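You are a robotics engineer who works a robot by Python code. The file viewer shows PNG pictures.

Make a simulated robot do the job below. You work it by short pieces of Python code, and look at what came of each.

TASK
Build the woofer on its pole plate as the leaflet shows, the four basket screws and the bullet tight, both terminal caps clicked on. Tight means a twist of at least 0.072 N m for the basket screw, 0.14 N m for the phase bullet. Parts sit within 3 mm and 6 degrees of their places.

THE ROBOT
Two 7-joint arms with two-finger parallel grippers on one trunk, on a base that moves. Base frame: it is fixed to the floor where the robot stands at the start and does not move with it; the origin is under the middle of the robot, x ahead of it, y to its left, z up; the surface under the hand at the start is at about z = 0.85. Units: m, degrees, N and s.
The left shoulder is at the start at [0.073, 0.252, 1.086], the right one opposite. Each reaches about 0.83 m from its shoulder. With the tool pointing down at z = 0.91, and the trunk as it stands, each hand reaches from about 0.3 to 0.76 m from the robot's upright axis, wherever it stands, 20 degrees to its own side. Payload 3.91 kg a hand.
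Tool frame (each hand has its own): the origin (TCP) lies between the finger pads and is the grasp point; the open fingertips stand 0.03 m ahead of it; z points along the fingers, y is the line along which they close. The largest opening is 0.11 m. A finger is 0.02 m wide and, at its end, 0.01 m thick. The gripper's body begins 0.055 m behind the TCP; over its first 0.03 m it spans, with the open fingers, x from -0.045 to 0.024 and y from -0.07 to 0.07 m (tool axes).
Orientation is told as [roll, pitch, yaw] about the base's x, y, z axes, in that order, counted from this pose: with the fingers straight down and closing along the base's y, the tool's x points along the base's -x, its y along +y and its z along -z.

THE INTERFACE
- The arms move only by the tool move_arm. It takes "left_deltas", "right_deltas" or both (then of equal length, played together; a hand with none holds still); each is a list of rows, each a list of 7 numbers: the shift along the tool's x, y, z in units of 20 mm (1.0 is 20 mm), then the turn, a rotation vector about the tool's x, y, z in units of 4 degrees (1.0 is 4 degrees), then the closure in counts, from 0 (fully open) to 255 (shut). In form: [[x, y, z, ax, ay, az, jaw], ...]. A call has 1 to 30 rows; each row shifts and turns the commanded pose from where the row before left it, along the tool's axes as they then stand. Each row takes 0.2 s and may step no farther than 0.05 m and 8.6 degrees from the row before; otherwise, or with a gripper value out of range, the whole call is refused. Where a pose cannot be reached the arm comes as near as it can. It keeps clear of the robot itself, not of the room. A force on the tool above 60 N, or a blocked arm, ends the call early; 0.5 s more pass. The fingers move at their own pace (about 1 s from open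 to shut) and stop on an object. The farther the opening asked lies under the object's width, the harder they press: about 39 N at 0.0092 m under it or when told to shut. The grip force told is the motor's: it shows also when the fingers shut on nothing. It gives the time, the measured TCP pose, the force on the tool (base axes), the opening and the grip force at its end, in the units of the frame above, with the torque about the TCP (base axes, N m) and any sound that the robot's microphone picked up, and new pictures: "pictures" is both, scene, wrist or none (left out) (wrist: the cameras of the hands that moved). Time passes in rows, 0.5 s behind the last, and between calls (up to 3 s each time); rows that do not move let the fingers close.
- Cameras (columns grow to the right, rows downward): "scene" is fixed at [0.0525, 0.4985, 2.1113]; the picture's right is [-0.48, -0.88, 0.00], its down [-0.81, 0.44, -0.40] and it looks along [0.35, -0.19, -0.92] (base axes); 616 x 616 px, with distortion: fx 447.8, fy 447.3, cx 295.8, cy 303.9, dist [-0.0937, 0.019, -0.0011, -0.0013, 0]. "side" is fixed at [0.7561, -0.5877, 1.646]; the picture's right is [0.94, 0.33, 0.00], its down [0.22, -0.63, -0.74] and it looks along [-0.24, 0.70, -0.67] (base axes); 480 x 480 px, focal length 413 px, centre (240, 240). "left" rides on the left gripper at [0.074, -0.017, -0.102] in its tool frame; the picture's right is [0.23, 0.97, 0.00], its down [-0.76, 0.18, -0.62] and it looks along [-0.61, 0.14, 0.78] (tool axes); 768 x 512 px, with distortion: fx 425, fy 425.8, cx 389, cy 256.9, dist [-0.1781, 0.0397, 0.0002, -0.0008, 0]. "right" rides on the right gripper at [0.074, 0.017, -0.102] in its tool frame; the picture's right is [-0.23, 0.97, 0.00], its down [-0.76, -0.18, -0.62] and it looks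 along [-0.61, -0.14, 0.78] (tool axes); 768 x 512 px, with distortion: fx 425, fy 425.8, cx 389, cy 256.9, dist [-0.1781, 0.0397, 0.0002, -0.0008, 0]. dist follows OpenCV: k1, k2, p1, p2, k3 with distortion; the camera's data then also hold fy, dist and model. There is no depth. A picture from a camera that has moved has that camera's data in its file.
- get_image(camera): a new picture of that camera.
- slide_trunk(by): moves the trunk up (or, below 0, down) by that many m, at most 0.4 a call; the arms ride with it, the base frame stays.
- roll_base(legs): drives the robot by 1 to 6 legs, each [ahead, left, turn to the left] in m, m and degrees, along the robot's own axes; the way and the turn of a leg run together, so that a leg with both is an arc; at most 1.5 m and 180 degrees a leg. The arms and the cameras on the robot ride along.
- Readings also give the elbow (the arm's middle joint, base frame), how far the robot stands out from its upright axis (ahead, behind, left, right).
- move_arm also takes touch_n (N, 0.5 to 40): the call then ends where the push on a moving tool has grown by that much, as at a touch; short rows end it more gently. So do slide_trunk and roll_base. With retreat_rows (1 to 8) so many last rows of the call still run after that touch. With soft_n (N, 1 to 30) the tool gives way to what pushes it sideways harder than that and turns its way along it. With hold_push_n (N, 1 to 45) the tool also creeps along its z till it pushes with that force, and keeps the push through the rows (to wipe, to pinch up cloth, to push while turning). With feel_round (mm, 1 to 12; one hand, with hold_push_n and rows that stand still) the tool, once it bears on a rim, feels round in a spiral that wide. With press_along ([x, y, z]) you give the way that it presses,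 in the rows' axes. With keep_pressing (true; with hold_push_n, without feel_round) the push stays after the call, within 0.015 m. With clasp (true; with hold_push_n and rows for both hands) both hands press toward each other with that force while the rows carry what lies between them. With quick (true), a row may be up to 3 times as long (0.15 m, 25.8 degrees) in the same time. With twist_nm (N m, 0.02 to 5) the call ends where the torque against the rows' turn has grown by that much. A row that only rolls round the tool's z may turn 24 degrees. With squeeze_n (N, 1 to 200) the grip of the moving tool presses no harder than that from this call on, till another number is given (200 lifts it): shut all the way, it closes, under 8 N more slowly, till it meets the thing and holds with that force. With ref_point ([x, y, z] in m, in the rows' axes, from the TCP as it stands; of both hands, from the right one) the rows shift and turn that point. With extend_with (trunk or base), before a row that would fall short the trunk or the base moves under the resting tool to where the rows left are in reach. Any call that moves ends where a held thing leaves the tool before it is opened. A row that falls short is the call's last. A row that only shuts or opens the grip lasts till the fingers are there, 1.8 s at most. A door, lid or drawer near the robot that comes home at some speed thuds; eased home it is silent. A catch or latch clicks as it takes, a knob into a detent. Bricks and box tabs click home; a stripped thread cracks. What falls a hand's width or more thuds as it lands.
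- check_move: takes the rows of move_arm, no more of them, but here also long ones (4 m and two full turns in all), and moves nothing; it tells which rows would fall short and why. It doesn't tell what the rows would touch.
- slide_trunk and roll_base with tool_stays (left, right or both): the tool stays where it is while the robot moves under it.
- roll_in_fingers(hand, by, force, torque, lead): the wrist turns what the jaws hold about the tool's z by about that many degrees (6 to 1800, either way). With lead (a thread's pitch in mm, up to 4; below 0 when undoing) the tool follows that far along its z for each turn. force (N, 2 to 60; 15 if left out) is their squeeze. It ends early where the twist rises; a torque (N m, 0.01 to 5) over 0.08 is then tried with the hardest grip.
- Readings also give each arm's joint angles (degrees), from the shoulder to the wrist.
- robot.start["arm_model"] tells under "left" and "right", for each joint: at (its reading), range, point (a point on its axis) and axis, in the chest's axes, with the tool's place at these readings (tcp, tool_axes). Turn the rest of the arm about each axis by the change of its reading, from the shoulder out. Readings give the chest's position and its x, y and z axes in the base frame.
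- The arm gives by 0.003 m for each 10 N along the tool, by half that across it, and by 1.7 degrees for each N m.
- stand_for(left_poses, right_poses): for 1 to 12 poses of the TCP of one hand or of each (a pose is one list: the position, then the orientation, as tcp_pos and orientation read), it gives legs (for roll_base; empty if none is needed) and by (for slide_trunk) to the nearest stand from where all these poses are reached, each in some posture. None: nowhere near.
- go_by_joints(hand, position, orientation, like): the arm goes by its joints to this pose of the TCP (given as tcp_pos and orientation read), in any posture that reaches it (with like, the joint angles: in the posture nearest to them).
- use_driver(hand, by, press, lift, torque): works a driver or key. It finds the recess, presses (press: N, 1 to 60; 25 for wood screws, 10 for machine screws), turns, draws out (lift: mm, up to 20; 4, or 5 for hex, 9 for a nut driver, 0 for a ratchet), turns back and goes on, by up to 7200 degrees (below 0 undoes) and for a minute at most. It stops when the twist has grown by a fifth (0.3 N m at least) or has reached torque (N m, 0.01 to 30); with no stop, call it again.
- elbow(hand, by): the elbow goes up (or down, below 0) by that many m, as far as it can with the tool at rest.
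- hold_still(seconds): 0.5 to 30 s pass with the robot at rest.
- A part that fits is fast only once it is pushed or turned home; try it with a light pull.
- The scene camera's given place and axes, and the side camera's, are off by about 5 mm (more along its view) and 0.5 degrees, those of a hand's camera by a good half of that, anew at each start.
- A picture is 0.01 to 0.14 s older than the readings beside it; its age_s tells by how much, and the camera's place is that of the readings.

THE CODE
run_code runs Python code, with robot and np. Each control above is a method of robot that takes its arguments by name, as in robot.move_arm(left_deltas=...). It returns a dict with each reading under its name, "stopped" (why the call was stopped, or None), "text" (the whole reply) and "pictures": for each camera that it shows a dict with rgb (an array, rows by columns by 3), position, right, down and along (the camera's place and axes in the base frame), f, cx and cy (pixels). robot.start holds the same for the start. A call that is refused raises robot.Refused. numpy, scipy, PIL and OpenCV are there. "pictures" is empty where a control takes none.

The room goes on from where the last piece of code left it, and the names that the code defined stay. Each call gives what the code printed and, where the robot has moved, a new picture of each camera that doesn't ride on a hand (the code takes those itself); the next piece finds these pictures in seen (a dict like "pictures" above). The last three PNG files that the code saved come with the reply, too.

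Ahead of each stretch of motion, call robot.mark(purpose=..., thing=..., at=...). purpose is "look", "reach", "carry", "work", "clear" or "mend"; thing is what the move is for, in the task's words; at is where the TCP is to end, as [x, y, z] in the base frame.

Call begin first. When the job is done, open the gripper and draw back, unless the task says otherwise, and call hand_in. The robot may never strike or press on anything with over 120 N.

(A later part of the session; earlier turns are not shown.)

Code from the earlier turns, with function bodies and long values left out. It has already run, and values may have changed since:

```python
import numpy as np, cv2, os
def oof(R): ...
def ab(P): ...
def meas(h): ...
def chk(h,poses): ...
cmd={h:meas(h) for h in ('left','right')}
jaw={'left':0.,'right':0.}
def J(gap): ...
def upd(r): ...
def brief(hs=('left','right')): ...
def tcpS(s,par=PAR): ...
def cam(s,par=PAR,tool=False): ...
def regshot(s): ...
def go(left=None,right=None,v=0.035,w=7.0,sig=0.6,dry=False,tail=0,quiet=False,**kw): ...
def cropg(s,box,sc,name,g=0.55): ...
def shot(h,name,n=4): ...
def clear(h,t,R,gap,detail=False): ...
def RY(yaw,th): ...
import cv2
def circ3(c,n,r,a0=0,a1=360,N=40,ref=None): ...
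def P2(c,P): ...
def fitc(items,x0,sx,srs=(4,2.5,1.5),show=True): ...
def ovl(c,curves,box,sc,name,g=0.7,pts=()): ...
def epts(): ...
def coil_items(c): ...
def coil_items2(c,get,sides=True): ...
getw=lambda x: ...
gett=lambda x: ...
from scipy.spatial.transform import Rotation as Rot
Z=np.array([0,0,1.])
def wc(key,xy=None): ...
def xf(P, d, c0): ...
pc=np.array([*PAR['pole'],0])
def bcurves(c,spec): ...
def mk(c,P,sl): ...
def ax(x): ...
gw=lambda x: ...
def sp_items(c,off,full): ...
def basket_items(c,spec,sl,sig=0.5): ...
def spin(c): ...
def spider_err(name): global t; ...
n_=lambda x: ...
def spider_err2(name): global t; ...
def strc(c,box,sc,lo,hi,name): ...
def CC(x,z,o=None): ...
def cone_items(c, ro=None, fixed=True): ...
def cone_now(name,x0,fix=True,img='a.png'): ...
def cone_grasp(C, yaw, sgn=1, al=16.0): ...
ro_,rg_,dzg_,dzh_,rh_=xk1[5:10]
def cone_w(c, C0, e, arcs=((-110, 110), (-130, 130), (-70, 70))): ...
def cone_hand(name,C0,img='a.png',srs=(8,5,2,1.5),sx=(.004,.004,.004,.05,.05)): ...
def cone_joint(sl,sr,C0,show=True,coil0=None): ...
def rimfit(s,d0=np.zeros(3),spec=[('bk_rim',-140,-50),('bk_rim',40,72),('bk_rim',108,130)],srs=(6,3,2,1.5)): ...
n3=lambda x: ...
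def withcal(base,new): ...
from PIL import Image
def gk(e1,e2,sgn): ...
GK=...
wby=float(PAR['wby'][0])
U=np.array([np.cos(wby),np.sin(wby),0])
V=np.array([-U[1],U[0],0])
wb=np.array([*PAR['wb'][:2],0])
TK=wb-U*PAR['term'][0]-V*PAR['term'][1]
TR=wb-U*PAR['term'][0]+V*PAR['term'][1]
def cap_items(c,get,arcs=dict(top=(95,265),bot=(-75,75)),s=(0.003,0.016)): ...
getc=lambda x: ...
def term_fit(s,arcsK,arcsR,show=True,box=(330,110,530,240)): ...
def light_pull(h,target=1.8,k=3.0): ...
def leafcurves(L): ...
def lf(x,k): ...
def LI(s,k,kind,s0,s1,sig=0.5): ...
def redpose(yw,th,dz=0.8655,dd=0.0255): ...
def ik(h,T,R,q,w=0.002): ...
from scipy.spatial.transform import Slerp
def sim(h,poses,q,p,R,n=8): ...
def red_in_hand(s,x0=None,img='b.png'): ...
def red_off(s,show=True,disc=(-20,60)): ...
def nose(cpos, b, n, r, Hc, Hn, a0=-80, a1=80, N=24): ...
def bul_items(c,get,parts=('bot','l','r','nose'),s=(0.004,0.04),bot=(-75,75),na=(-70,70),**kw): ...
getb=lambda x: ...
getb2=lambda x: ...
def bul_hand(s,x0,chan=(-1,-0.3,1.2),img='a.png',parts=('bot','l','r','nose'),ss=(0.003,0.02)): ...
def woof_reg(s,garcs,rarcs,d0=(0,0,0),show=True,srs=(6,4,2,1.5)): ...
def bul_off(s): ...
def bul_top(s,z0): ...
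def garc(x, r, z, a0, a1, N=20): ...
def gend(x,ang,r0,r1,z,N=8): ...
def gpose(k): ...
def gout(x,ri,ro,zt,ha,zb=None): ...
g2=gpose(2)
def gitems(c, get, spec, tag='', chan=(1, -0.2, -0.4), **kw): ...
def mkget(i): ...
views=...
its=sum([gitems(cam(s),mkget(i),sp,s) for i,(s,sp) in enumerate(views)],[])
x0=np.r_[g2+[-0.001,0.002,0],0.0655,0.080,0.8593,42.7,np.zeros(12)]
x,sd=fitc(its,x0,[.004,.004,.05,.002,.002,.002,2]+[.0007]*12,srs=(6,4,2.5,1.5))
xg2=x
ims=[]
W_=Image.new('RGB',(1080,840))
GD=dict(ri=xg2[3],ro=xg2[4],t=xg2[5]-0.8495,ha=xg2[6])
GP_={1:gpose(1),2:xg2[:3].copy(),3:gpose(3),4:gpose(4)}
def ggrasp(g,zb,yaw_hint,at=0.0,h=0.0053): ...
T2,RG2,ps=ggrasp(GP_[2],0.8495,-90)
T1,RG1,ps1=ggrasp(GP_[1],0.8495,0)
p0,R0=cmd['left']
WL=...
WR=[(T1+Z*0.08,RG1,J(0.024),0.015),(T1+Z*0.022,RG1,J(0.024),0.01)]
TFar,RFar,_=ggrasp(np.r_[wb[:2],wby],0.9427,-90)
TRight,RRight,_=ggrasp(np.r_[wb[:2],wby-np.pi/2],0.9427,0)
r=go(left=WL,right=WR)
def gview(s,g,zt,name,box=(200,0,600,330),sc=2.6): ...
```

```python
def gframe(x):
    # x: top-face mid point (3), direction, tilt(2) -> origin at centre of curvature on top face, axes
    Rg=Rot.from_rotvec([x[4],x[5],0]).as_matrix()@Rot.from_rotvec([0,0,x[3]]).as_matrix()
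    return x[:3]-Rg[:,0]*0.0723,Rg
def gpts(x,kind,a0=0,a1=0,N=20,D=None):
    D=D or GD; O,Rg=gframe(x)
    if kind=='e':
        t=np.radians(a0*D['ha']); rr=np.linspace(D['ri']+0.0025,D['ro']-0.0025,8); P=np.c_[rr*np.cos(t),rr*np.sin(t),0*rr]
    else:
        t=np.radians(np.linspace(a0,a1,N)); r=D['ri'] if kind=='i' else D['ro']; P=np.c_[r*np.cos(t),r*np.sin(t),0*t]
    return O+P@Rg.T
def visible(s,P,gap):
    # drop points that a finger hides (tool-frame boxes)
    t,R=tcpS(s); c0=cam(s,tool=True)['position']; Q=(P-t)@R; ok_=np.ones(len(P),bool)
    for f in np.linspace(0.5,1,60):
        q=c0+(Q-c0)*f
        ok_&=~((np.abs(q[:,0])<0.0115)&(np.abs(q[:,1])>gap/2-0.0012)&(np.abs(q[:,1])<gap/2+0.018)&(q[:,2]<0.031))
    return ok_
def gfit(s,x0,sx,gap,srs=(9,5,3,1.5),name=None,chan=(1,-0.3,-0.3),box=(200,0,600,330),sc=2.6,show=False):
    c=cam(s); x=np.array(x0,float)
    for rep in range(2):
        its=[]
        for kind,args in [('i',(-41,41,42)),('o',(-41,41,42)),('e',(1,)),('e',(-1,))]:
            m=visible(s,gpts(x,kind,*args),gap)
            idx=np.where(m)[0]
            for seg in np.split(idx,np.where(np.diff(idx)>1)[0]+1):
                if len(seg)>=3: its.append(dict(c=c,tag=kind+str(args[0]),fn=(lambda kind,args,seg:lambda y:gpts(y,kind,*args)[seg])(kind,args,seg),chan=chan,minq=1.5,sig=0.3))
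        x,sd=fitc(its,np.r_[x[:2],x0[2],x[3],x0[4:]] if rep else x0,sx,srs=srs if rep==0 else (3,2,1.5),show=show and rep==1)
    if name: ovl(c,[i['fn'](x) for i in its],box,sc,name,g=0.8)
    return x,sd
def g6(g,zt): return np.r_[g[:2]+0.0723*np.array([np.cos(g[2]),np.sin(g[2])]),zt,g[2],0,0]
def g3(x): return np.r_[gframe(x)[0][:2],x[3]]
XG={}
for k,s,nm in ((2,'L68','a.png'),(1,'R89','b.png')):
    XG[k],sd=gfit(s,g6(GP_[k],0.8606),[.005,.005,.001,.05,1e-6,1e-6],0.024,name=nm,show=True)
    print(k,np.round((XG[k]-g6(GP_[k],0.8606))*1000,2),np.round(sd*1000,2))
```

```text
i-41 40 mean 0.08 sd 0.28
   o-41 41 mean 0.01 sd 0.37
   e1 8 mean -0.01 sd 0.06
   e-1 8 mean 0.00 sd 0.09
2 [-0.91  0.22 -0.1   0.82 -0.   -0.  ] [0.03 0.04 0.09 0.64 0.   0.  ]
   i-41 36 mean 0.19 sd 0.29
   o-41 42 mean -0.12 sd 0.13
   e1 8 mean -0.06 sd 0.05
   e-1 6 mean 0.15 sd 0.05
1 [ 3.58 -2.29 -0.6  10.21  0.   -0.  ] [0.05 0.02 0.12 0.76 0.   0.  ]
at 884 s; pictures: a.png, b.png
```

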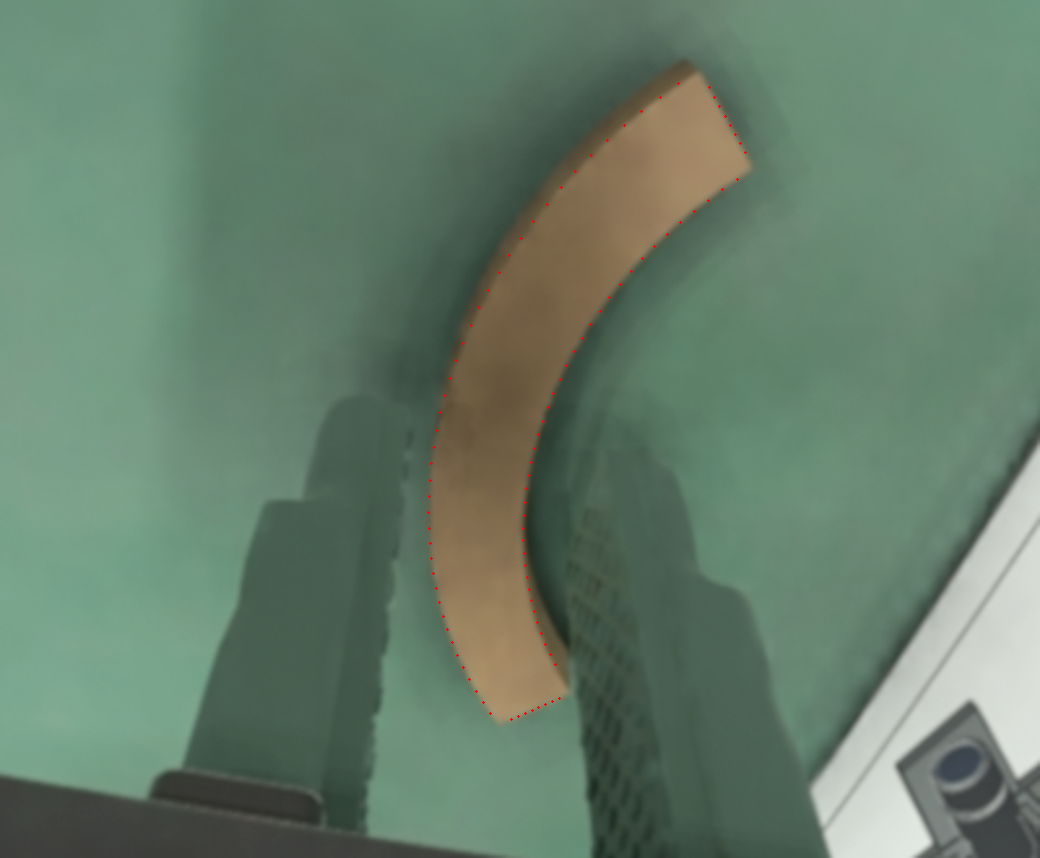

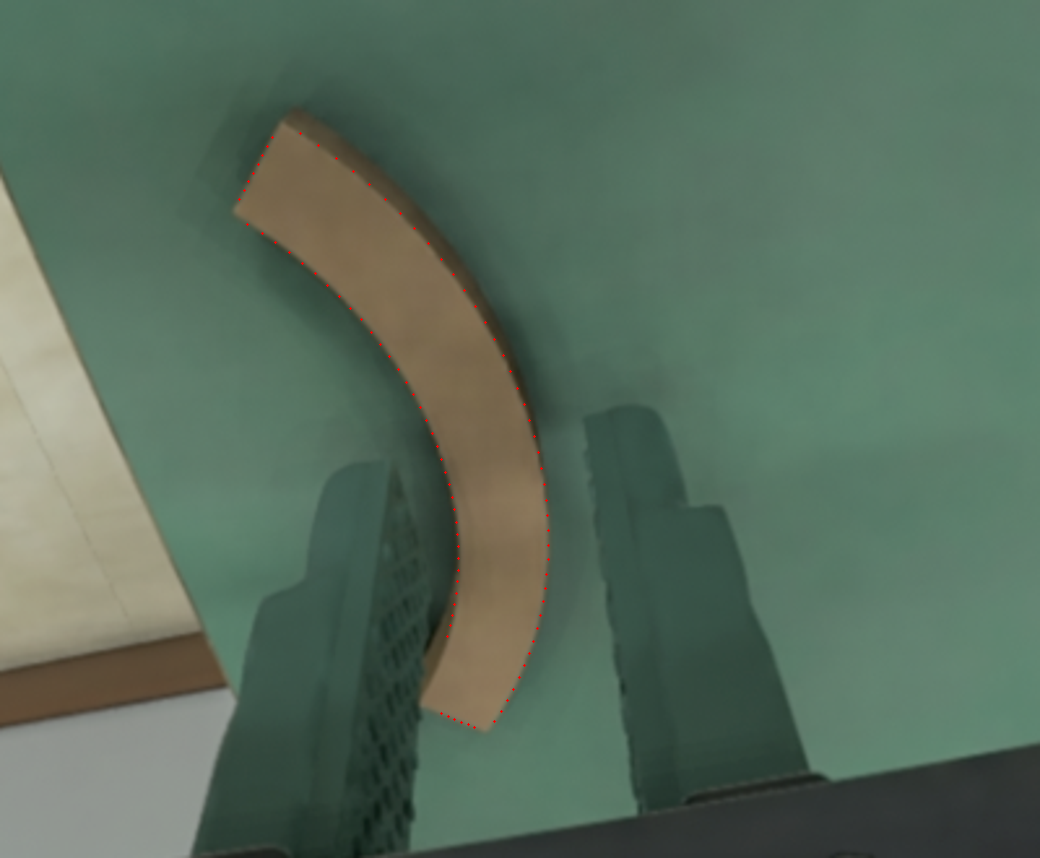

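```python
def gdown(h,s,x,yaw,at=0):
    t,R=tcpS(s); p0,R0=cmd[h]
    T,Rg,_=ggrasp(g3(x),x[2]-GD['t'],yaw,at=at); d=T-t; Rn=Rg@R.T@R0
    return [(p0+d*[1,1,0.5],Rn,None,0.007),(p0+d,Rn,None,0.005)]
r=go(left=gdown('left','L68',XG[2],-90),right=gdown('right','R89',XG[1],0),touch_n=4); print(r['stopped'])
r=robot.move_arm(left_deltas=[[0]*6+[255]],right_deltas=[[0]*6+[255]],squeeze_n=12); upd(r); jaw['left']=255; jaw['right']=255; brief()
shot('left','L69',6); regshot('L69'); shot('right','R90',6); regshot('R90')
IH={}
def ginhand(s,x0,name=None,sx=(.003,.003,.001,.04,.01,.01),srs=(6,4,2,1.5),box=(200,0,600,330)):
    x,sd=gfit(s,x0,sx,0.0145,name=name,srs=srs,box=box); t,R=tcpS(s); O,Rg=gframe(x)
    m=R.T@(x[:3]-t); Rt=R.T@Rg
    print(s,'mid in tool',np.round(m*1000,2),'outward',np.round(Rt[:,0],4),'normal',np.round(np.degrees(Rt[:2,2]),2),'world tilt',np.round(np.degrees(x[4:]),2))
    return m,Rt
IH[2]=ginhand('L69',XG[2],'a.png'); IH[1]=ginhand('R90',XG[1],'b.png')
```

```text
left ab [0.6739 0.0365] [0.6222, 0.2615, 0.8839] [0.0, 0.2, -68.6] F [1.0, -0.4, -0.1] T [-0.03, -0.01, -0.03] gap 0.0239 grip 0.1 err [-1.3 -0.3  0.3] q [78.5, 22.2, -66.0, 68.3, 61.4, -91.3, -48.0]
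right ab [ 0.3932 -0.3784] [0.4977, -0.2237, 0.8831] [-0.1, 0.1, 21.8] F [0.1, -0.9, 0.8] T [-0.02, 0.0, 0.01] gap 0.0248 grip 0.0 err [ 0.4 -0.3 -0.9] q [79.2, 60.9, -92.7, 135.9, -118.5, 81.7, -104.6]
None
left ab [0.6739 0.0364] [0.6222, 0.2614, 0.8839] [0.0, 0.2, -68.6] F [0.1, 0.4, -0.2] T [0.01, 0.01, -0.01] gap 0.0144 grip 9.3 err [-1.3 -0.4  0.3] q [78.5, 22.2, -66.0, 68.3, 61.4, -91.3, -48.0]
right ab [ 0.3931 -0.3783] [0.4976, -0.2236, 0.8829] [-0.1, 0.0, 22.2] F [-0.5, 0.0, -0.2] T [0.02, -0.01, 0.04] gap 0.0146 grip 10.5 err [ 0.3 -0.2 -1.1] q [79.2, 60.9, -92.8, 135.9, -118.5, 81.7, -105.0]
L69 mid in tool [-0.53  0.11 25.13] outward [ 0.0094 -0.9999 -0.0094] normal [0.78 0.55] world tilt [-0.76  0.21]
R90 mid in tool [-2.000e-02 -1.300e-01  2.368e+01] outward [ 0.0261  0.9995 -0.0156] normal [ 0.71 -0.91] world tilt [ 1.01 -0.31]
at 887 s; pictures: scene, side, a.png, b.png
```

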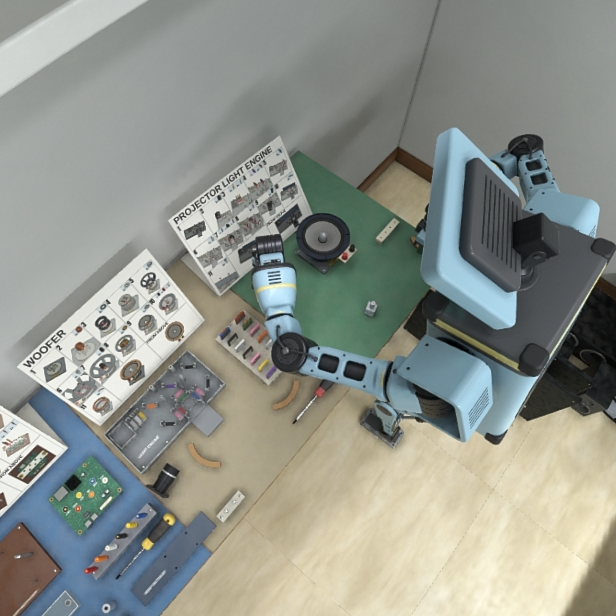

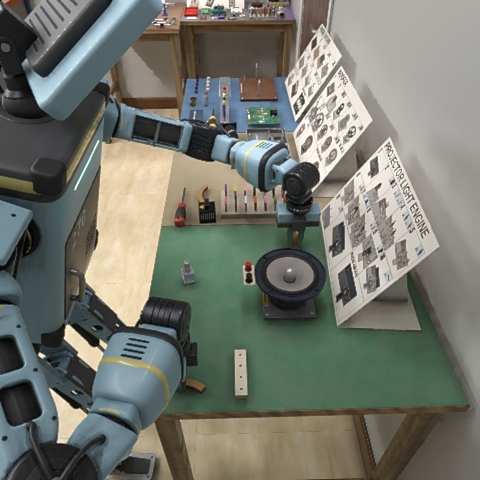

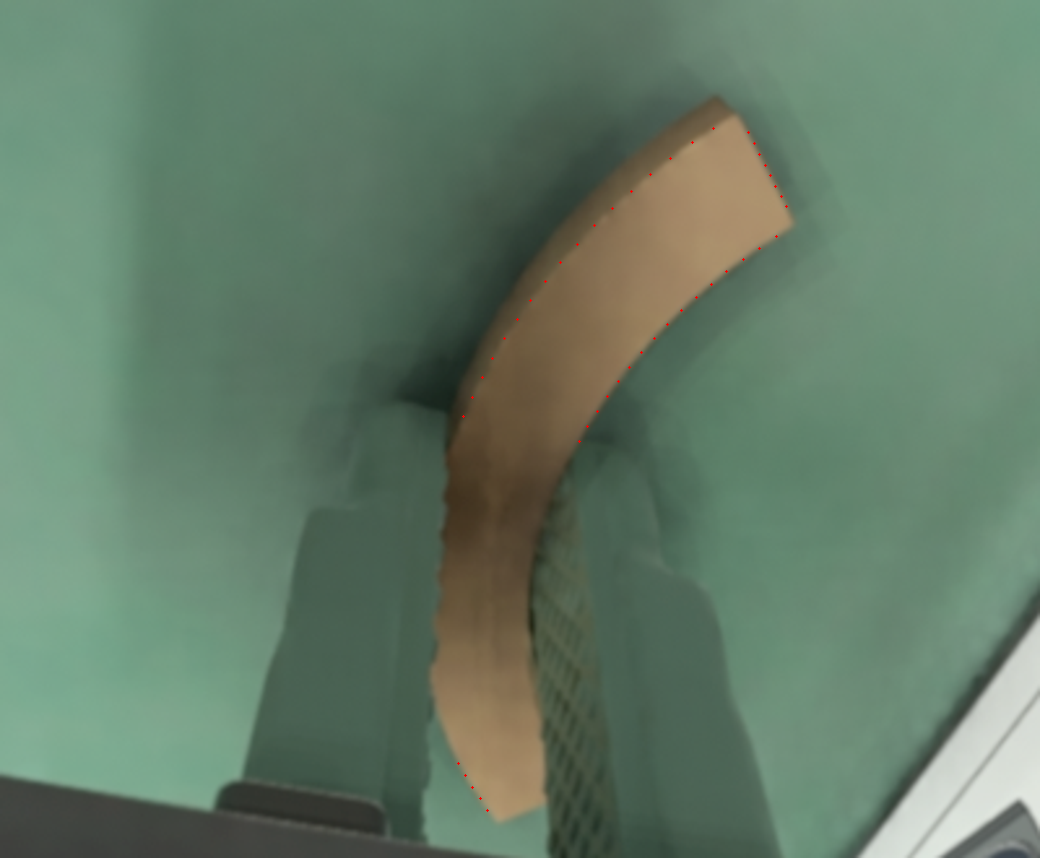

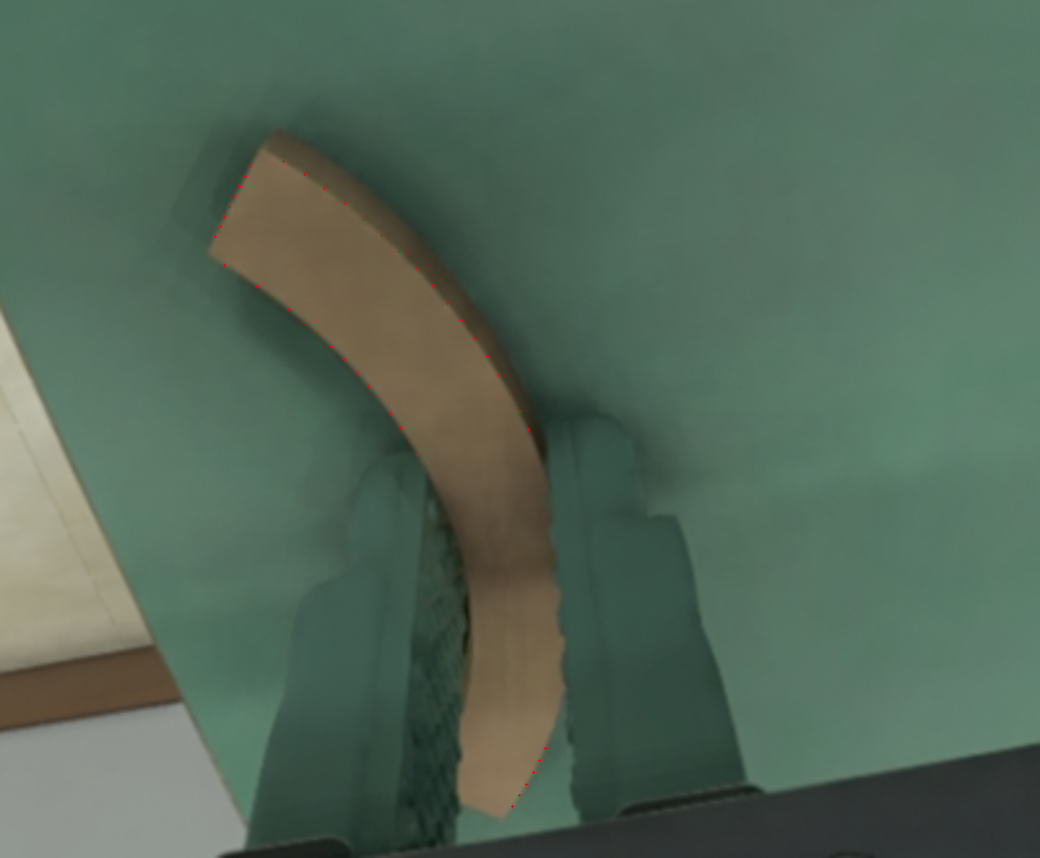

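```python
def visible(s,P,gap):
    t,R=tcpS(s); c0=cam(s,tool=True)['position']; Q=(P-t)@R; ok_=np.ones(len(P),bool)
    for f in np.linspace(0.5,1,80):
        q=c0+(Q-c0)*f
        ok_&=~((np.abs(q[:,0])<0.0108)&(np.abs(q[:,1])>gap/2-0.0002)&(np.abs(q[:,1])<gap/2+0.018)&(q[:,2]<0.0305))
    return ok_
IH[2]=ginhand('L69',XG[2],'a.png',sx=(.003,.003,.001,.04,1e-6,1e-6)); IH[1]=ginhand('R90',XG[1],'b.png',sx=(.003,.003,.001,.04,1e-6,1e-6))
xw_,its=woof_reg('L60',[(-125,125),(165,195)],[(60,130),(-135,-60)],show=False)
def ribs(o,w=0.00125,z=0.9465):
    L=[]
    for a in (45,135,225,315):
        e=np.array([np.cos(wby+np.radians(a)),np.sin(wby+np.radians(a)),0]); n=np.cross(Z,e)
        for sg in (-1,1): L.append(wb+o+Z*z+n*w*sg+np.outer(np.linspace(0.069,0.0805,7),e))
    return L
cur=ribs(xw_[:3])+[circ3(wb+xw_[:3]+Z*0.9465,Z,0.0807,N=180)]
c=cam('L60'); ims=[]
for a in (45,135,225,315):
    e=np.array([np.cos(wby+np.radians(a)),np.sin(wby+np.radians(a)),0]); u,v=P2(c,(wb+e*0.075+Z*0.9465)[None])[0].astype(int); v=max(v,25)
    ims.append(ovl(c,cur,(u-25,v-25,u+25,v+25),10,None,g=0.45))
W_=Image.new('RGB',(1000,1000))
for i,im in enumerate(ims): W_.paste(im,((i%2)*500,(i//2)*500))
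W_.save('c.png')
```

```text
L69 mid in tool [-0.4  -0.07 24.29] outward [ 0.0039 -1.     -0.0013] normal [0.15 0.08] world tilt [-0. -0.]
R90 mid in tool [ 0.17  0.06 22.75] outward [ 0.0199  0.9998 -0.0017] normal [ 0.04 -0.1 ] world tilt [ 0. -0.]
at 887 s; pictures: a.png, b.png, c.png
```

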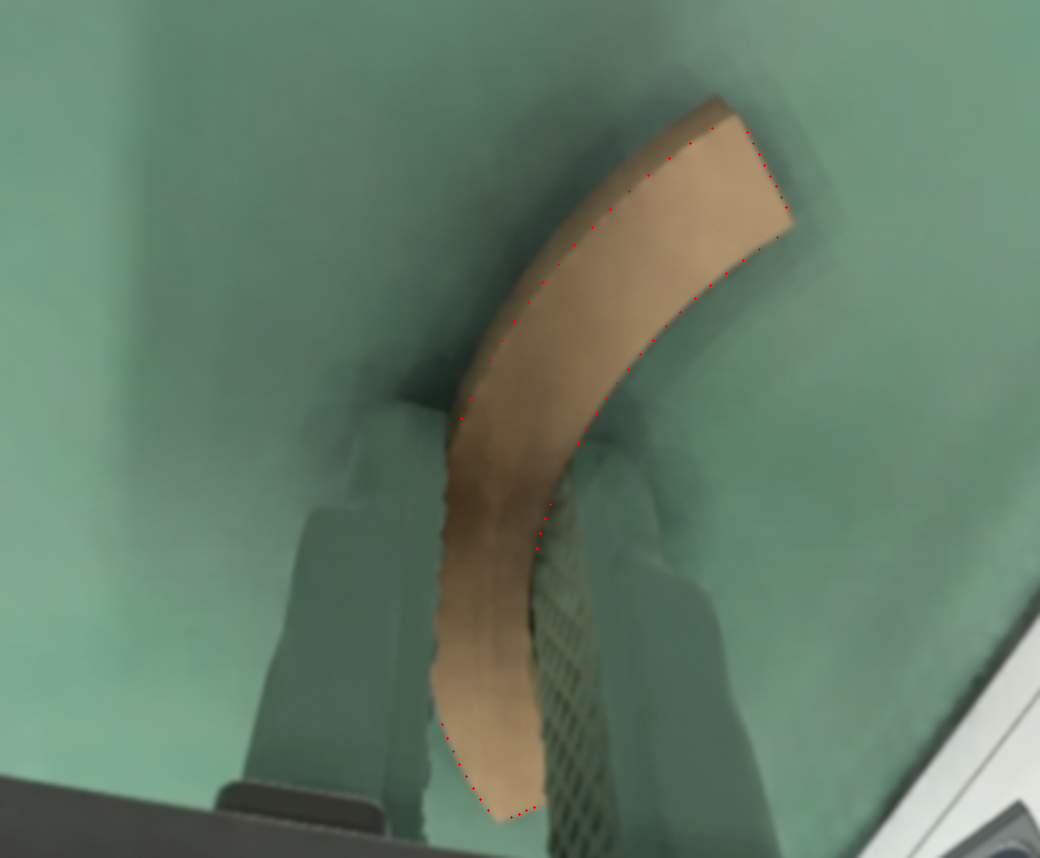

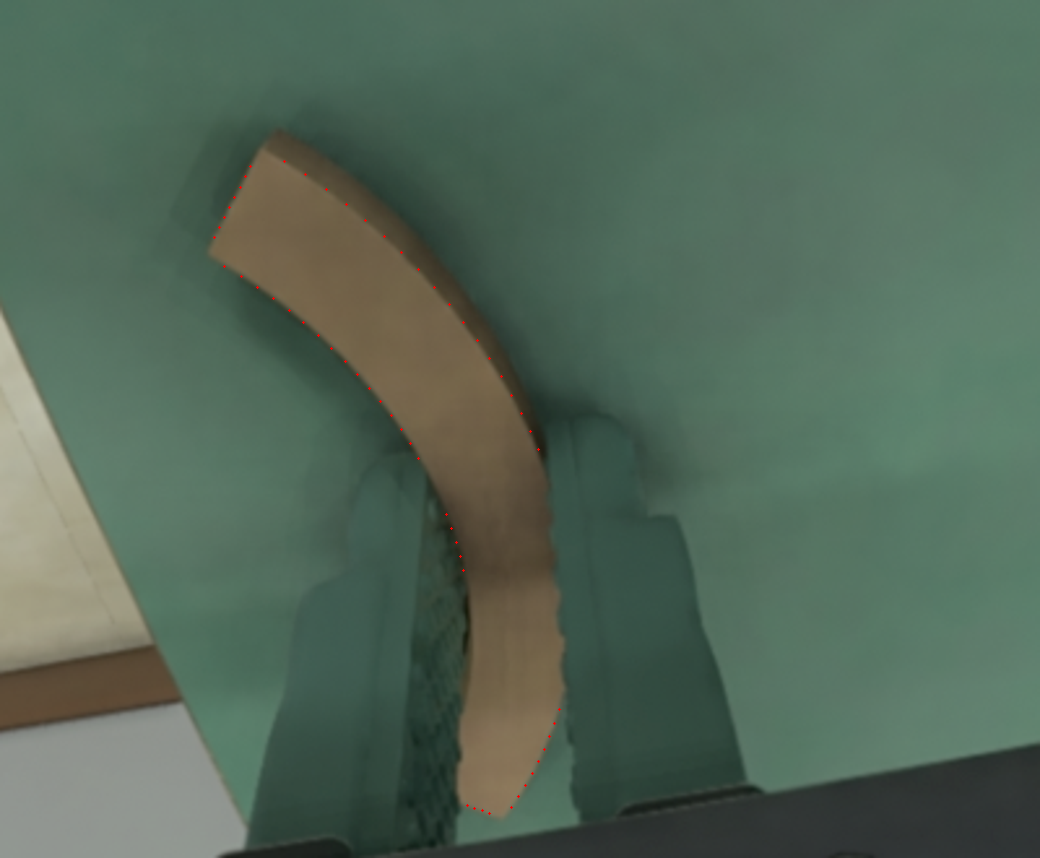

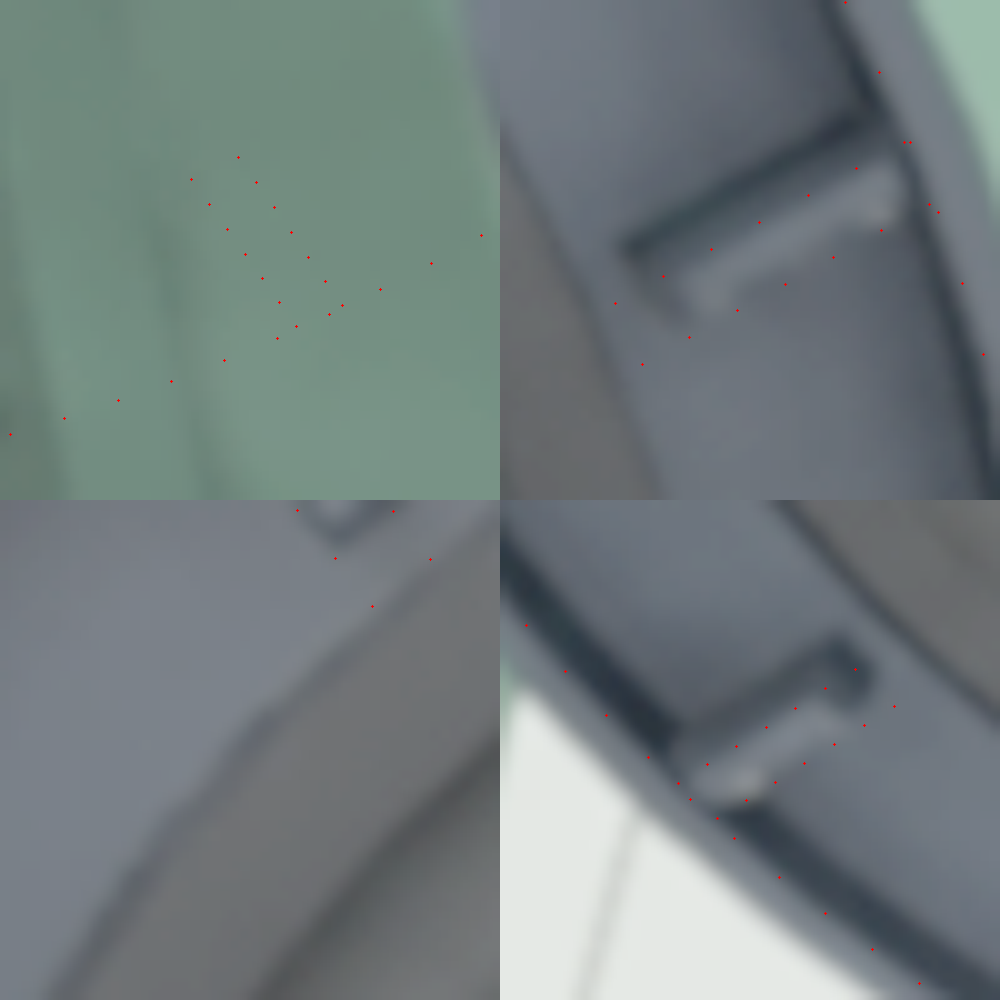

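```python
def gtarget(ih,ang,zb,o=np.zeros(3),inw=0.0004):
    m,Rt=ih; a=wby+np.radians(ang); Rg=Rot.from_rotvec([0,0,a]).as_matrix(); R=Rg@Rt.T
    P=wb+o+Rg[:,0]*(0.0723-inw)+Z*(zb+GD['t']); return P-R@m,R
for h in ('left','right'): cmd[h]=meas(h)
p0,R0=cmd['left']; q0_,Q0=cmd['right']
Th,Rh=gtarget(IH[2],-90,0.9510); print(ab(Th),Th[2],oof(Rh))
sl=Slerp([0,1],Rot.from_matrix([R0,Rh]))
WL=[(p0+Z*0.025,R0,None,0.012),(p0+Z*0.115-V*0.01,sl(0.2).as_matrix(),None,0.035),(Th+Z*0.04+V*0.11,sl(0.65).as_matrix(),None,0.03),(Th+Z*0.03,Rh,None,0.025),(Th,Rh,None,0.009)]
WR=[(q0_+Z*0.025,Q0,None,0.012),(q0_+Z*0.08+U*0.03-V*0.02,Q0,None,0.02)]
print(chk('left',[(w[0],w[1]) for w in WL]),chk('right',[(w[0],w[1]) for w in WR]))
robot.mark(purpose='carry',thing='cork gasket',at=(Th-Z*0.008).tolist())
r=go(left=WL,right=WR); print(r['stopped'])
shot('left','L70',6); regshot('L70')
cropg('L70',(180,0,768,400),1.9,'a.png',g=0.7)
```

```text
[ 0.6387 -0.2278] 0.9864029800077997 [ 0.07700086  0.14943392 21.2863367 ]
every row is in reach every row is in reach
left ab [ 0.6395 -0.2278] [0.6789, 0.0011, 0.9866] [0.0, 0.2, 21.2] F [0.1, 0.1, -0.2] T [-0.03, 0.04, 0.0] gap 0.0143 grip 9.6 err [0.8 0.3 0.2] q [92.2, -13.2, -70.2, 46.6, 64.4, -96.6, 57.2]
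right ab [ 0.425  -0.3966] [0.5338, -0.2301, 0.9638] [-0.1, -0.1, 22.2] F [-0.8, -1.1, 0.1] T [-0.03, -0.01, -0.01] gap 0.0146 grip 10.4 err [1.  1.4 0.9] q [89.6, 64.5, -86.2, 135.8, -102.9, 87.5, -111.1]
None
at 891 s; pictures: scene, side, a.png
```

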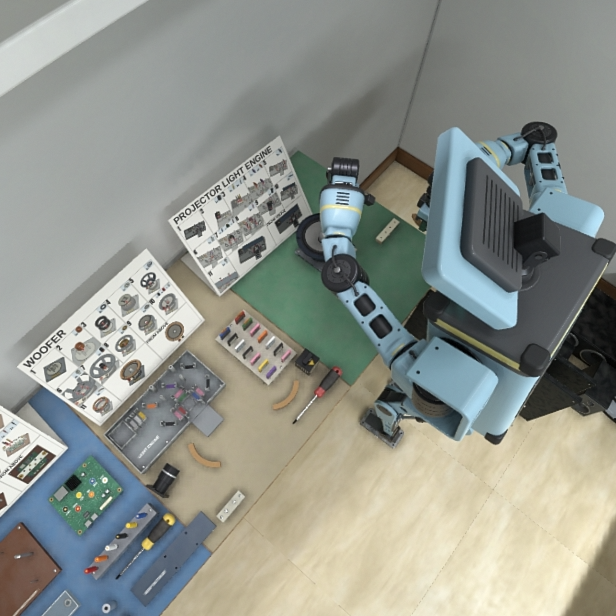

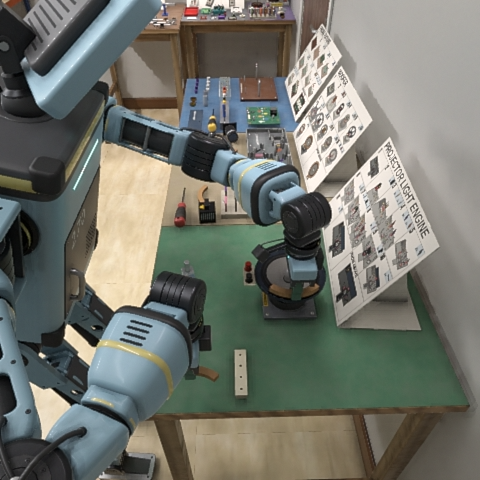

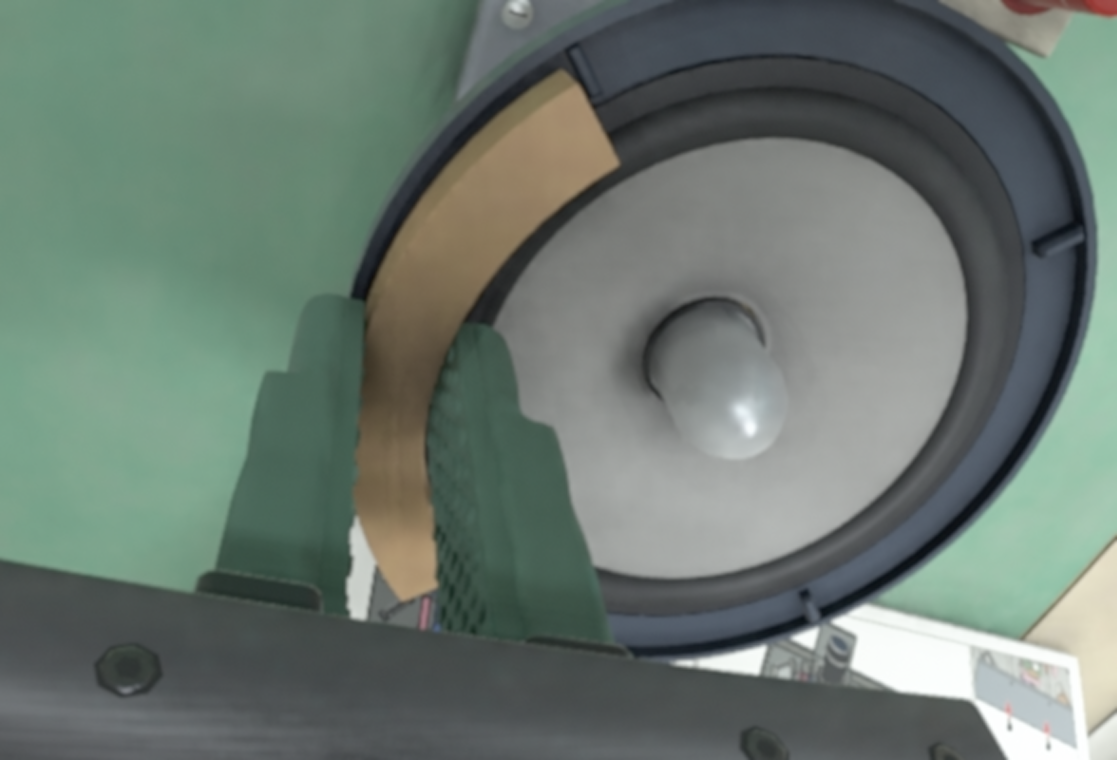

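```python
PLACED=[]
def gpoly(O,Rg,th):
    t=np.radians(np.linspace(-GD['ha'],GD['ha'],16)); out=[]
    for i in range(15):
        P=np.array([[r*np.cos(a),r*np.sin(a),z] for r in (GD['ri'],GD['ro']) for a in t[i:i+2] for z in (0,-th)]); out.append(O+P@Rg.T)
    return out
def occmask(s,ih,gap=0.0145):
    c=cam(s); t,R=tcpS(s); M=np.zeros((512,768),np.uint8)
    def add(P):
        d=(P-c['position']); 
        if (d@c['along']/np.linalg.norm(d,axis=1)).min()<0.45: return
        cv2.fillConvexPoly(M,cv2.convexHull(np.round(P2(c,P)).astype(np.int32)),255)
    if ih is not None:
        m,Rt=ih; Rg=R@Rt
        for P in gpoly(t+R@m-Rg[:,0]*0.0723,Rg,GD['t']): add(P)
    for a in PLACED:
        for P in gpoly(wb+Z*(0.9427+GD['t']),Rot.from_rotvec([0,0,wby+np.radians(a)]).as_matrix(),GD['t']): add(P)
    for sg in (-1,1):
        add(t+np.array([[x,sg*y,z] for x in (-.0105,.0105) for y in (gap/2-0.001,gap/2+0.011) for z in (0.03,0.012)])@R.T)
        add(t+np.array([[x,sg*y,z] for x in (-.0105,.0105) for y in (gap/2-0.001,gap/2+0.019) for z in (0.013,-0.05)])@R.T)
    add(np.vstack([circ3(pc+Z*z,Z,0.013) for z in (0.925,0.96)]))
    for q in (TK,TR): add(np.vstack([circ3(q+Z*z,Z,0.0075) for z in (0.9434,0.9625)]))
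    pts=[(75,275),(690,367),(768,470),(768,512),(0,512),(0,385)] if s[0]=='L' else [(685,270),(118,362),(60,470),(60,512),(768,512),(768,385)]
    cv2.fillConvexPoly(M,cv2.convexHull(np.array(pts,np.int32)),255)
    return cv2.dilate(M,np.ones((13,13),np.uint8))
def segs(c,P,M,extra=None):
    uv=np.round(P2(c,P)).astype(int); d=P-c['position']
    m=(uv[:,0]>6)&(uv[:,0]<761)&(uv[:,1]>6)&(uv[:,1]<505)&(d@c['along']/np.linalg.norm(d,axis=1)>0.55)
    m[m]&=M[uv[m,1],uv[m,0]]==0
    if extra is not None: m&=extra
    idx=np.where(m)[0]; return [g for g in np.split(idx,np.where(np.diff(idx)>1)[0]+1) if len(g)>=4]
def reg2(s,ih,gap=0.0145,show=False,name=None):
    c=cam(s); M=occmask(s,ih,gap); cp_=c['position']
    Pg=circ3(wb+Z*0.9431+[-0.0003,0,0],Z,rg_*1.015,0,360,140); C,r=wc('bk_rim'); Pr=circ3(C,Z,r,0,360,160)
    def outw(P): e=(P-wb)*[1,1,0]; e/=np.linalg.norm(e,axis=1)[:,None]; v=cp_-P; v/=np.linalg.norm(v,axis=1)[:,None]; return np.sum(e*v,1)
    its=[dict(c=c,tag='cone',fn=(lambda P:lambda x:P+x[:3]+np.r_[x[3:5],0])(Pg[g]),chan=(.33,.33,.33),sig=0.3) for g in segs(c,Pg,M,outw(Pg)<0.35)]
    x,sd=fitc(its,[0]*5,[.003,.003,.002,1e-6,1e-6],srs=(7,4,2),show=False)
    its+=[dict(c=c,tag='rim',fn=(lambda P:lambda x:P+x[:3])(Pr[g]),chan=(0.1,0.8,0.1),k=0.8,sig=0.4) for g in segs(c,Pr,M,outw(Pr)<-0.02)]
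    x,sd=fitc(its,x,[.003,.003,.002,.0003,.0003],srs=(2.5,2,1.5),show=show)
    if name: ovl(c,[i['fn'](x) for i in its]+ribs(x[:3]),(0,0,768,420),1.5,name,g=0.7)
    return x
def gerr(s,ih,ang,name='a.png',show=False,refit=True):
    t,R=tcpS(s); m,Rt=ih; Rg=R@Rt; rv_=Rot.from_matrix(Rg@Rot.from_rotvec([0,0,-np.arctan2(Rg[1,0],Rg[0,0])]).as_matrix()).as_rotvec()
    x0=np.r_[t+R@m,np.arctan2(Rg[1,0],Rg[0,0]),rv_[:2]]
    if refit:
        m2,Rt2=ginhand(s,x0,'b.png',sx=(.001,.001,.0005,.01,.005,.01),srs=(3,2,1.5),box=(180,0,620,350))
    o=reg2(s,ih,show=show,name=name)
    a=wby+np.radians(ang); e=np.array([np.cos(a),np.sin(a),0]); n=np.cross(Z,e)
    P=t+R@m-o[:3]-wb
    rad=P@e-0.0723; tan=P@n; rot=np.degrees((np.arctan2(Rg[1,0],Rg[0,0])-a+np.pi)%(2*np.pi)-np.pi)
    print('reg',np.round(o*1000,2),'| radial %.2f tangential %.2f mm, turn %.2f deg, bottom z %.4f, tilt'%(rad*1000,tan*1000,rot,P[2]-GD['t']),np.round(np.degrees(Rg[:2,2]),2))
    return -(rad+0.0003)*e-tan*n,rot,P[2]-GD['t']
d,rot,zb=gerr('L70',IH[2],-90,show=True)
```

```text
L70 mid in tool [-0.41  0.14 24.56] outward [ 0.0076 -1.     -0.002 ] normal [0.68 0.12] world tilt [ 0.02 -0.49]
   cone 82 mean -0.02 sd 0.10
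   rim 58 mean 0.02 sd 0.11
reg [-1.32  1.25 -0.13  0.47 -0.14] | radial 0.69 tangential 1.40 mm, turn -0.15 deg, bottom z 0.9515, tilt [0.02 0.13]
at 891 s; pictures: b.png, a.png
```

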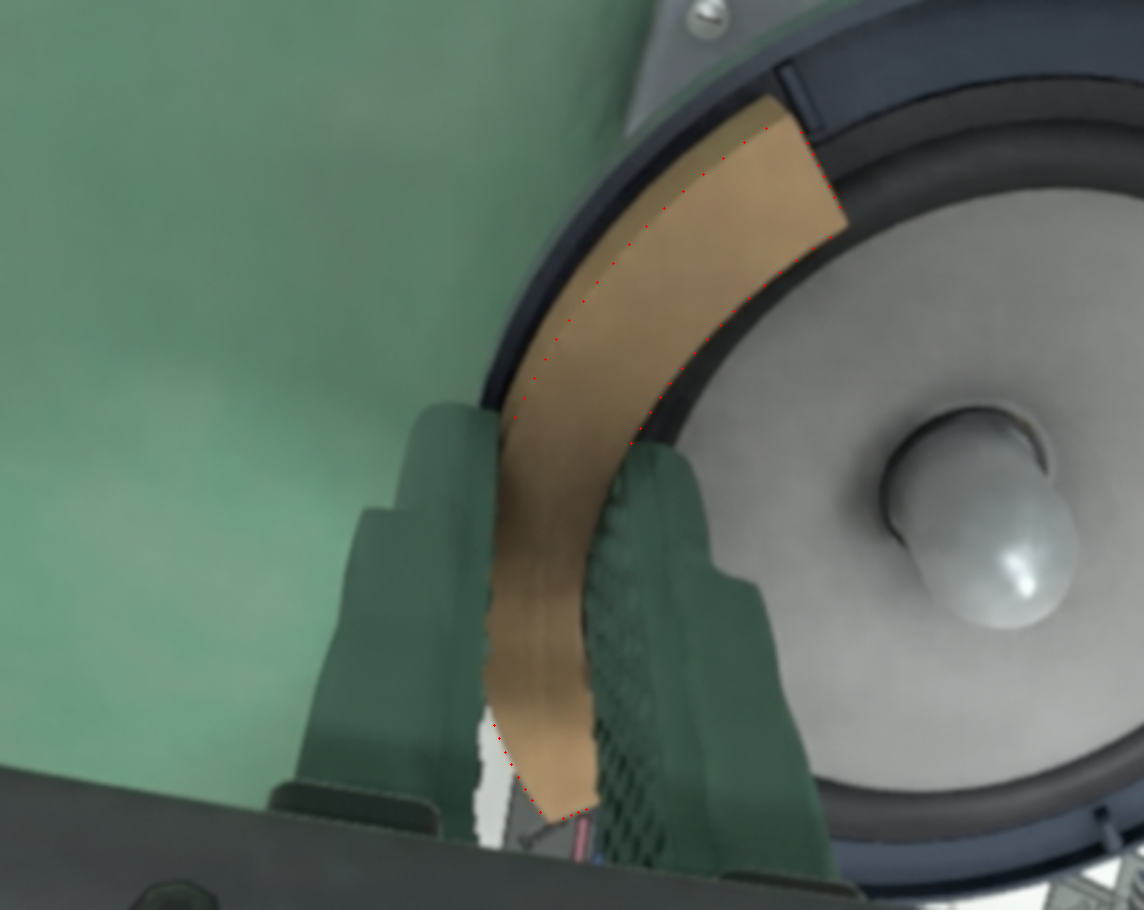

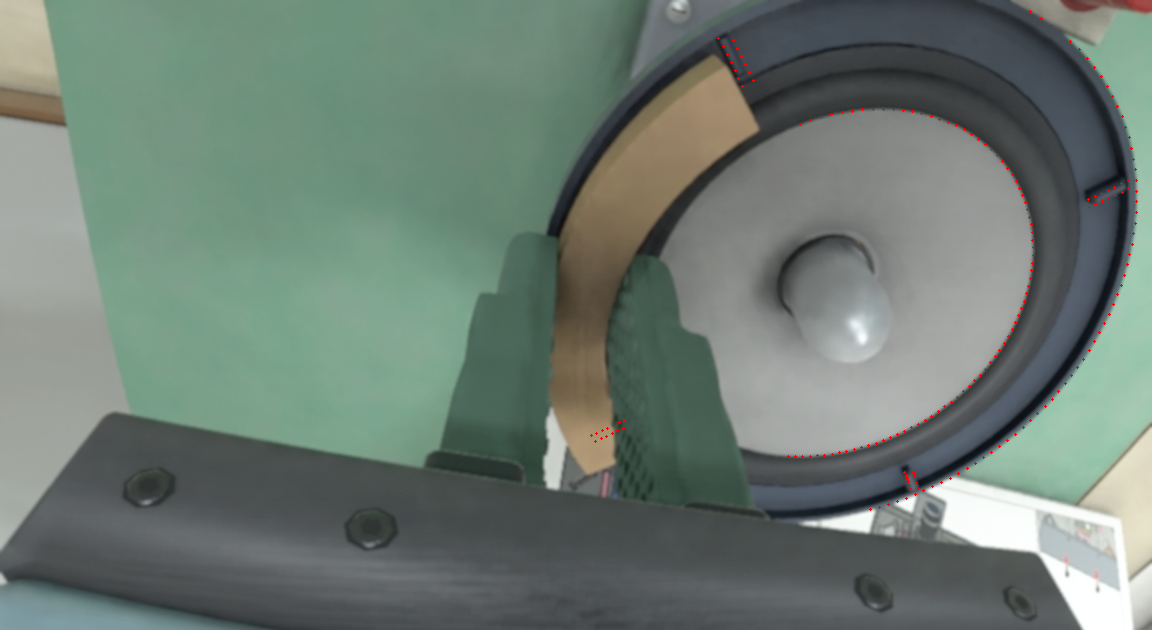

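```python
p0,R0=cmd['left']
r=go(left=[(p0+d*0.85-Z*(zb-0.9478),R0,None,0.002)],touch_n=3); print(r['stopped'])
shot('left','L71',6); regshot('L71')
d,rot,zb=gerr('L71',IH[2],-90,refit=False)
```

```text
left ab [ 0.6384 -0.2262] [0.6773, 0.0022, 0.9826] [0.0, 0.2, 21.2] F [0.3, -1.1, -0.1] T [0.01, 0.0, 0.02] gap 0.0143 grip 9.1 err [ 0.6  1.  -0.1] q [91.7, -12.9, -70.4, 47.1, 64.2, -96.5, 57.5]
None
reg [-0.8   1.65  0.1   0.46 -0.14] | radial 0.08 tangential -0.04 mm, turn -0.12 deg, bottom z 0.9475, tilt [0.01 0.14]
at 893 s; pictures: scene, side, a.png
```

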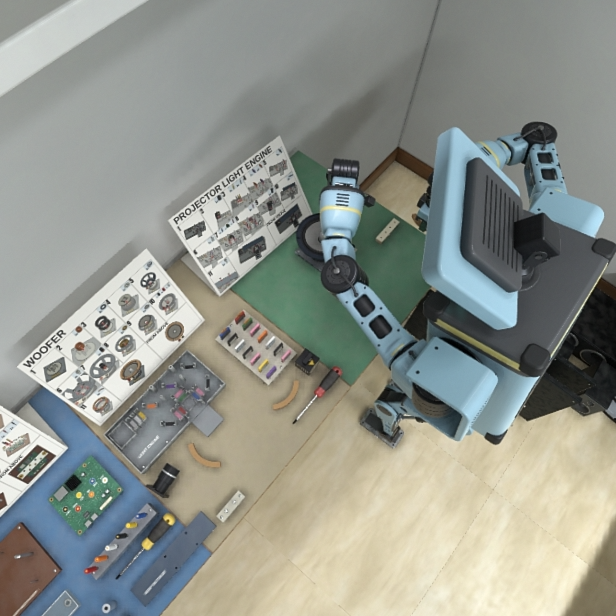

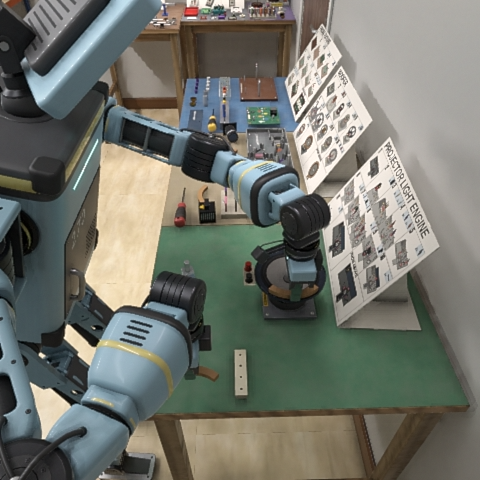

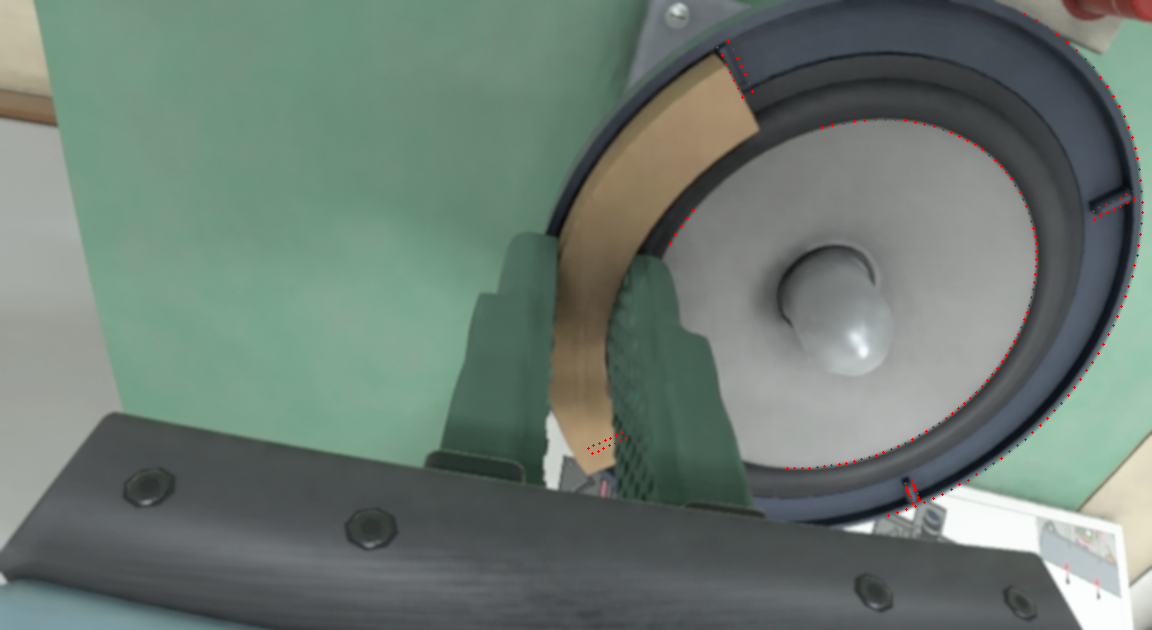

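```python
p0,R0=cmd['left']
r=go(left=[(p0+d*0.7-Z*0.0015,R0,None,0.0015),(p0+d*0.7-Z*(zb-0.9427+0.0015),R0,None,0.0015)],touch_n=2.5); print(r['stopped'])
shot('left','L72',6); regshot('L72')
d,rot,zb=gerr('L72',IH[2],-90)
```

```text
STOPPED: stopped in row 7 (left hand): the force on the tool changed by as much as was asked; the commanded pose now lies on the row's line, as far along as the tool got 
TEXT: ["stopped in row 7 (left hand): the force on the tool changed by as much as was asked; the commanded pose now lies on the row's line, as far along as the tool got"]
left ab [ 0.6379 -0.2271] [0.6771, 0.0012, 0.9785] [0.0, 0.1, 21.2] F [-0.7, -0.2, 0.6] T [0.01, -0.02, 0.01] gap 0.0143 grip 9.8 err [0. 0. 0.] q [91.3, -13.0, -70.5, 47.0, 63.9, -96.1, 57.4]
stopped in row 7 (left hand): the force on the tool changed by as much as was asked; the commanded pose now lies on the row's line, as far along as the tool got
L72 mid in tool [-0.35  0.12 24.19] outward [ 0.0021 -1.      0.0029] normal [ 0.21 -0.16] world tilt [ 0.21 -0.04]
reg [-1.25  0.92  0.61  0.46 -0.2 ] | radial 0.45 tangential -0.16 mm, turn -0.13 deg, bottom z 0.9428, tilt [-0.08  0.03]
at 895 s; pictures: scene, side, b.png, a.png
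```

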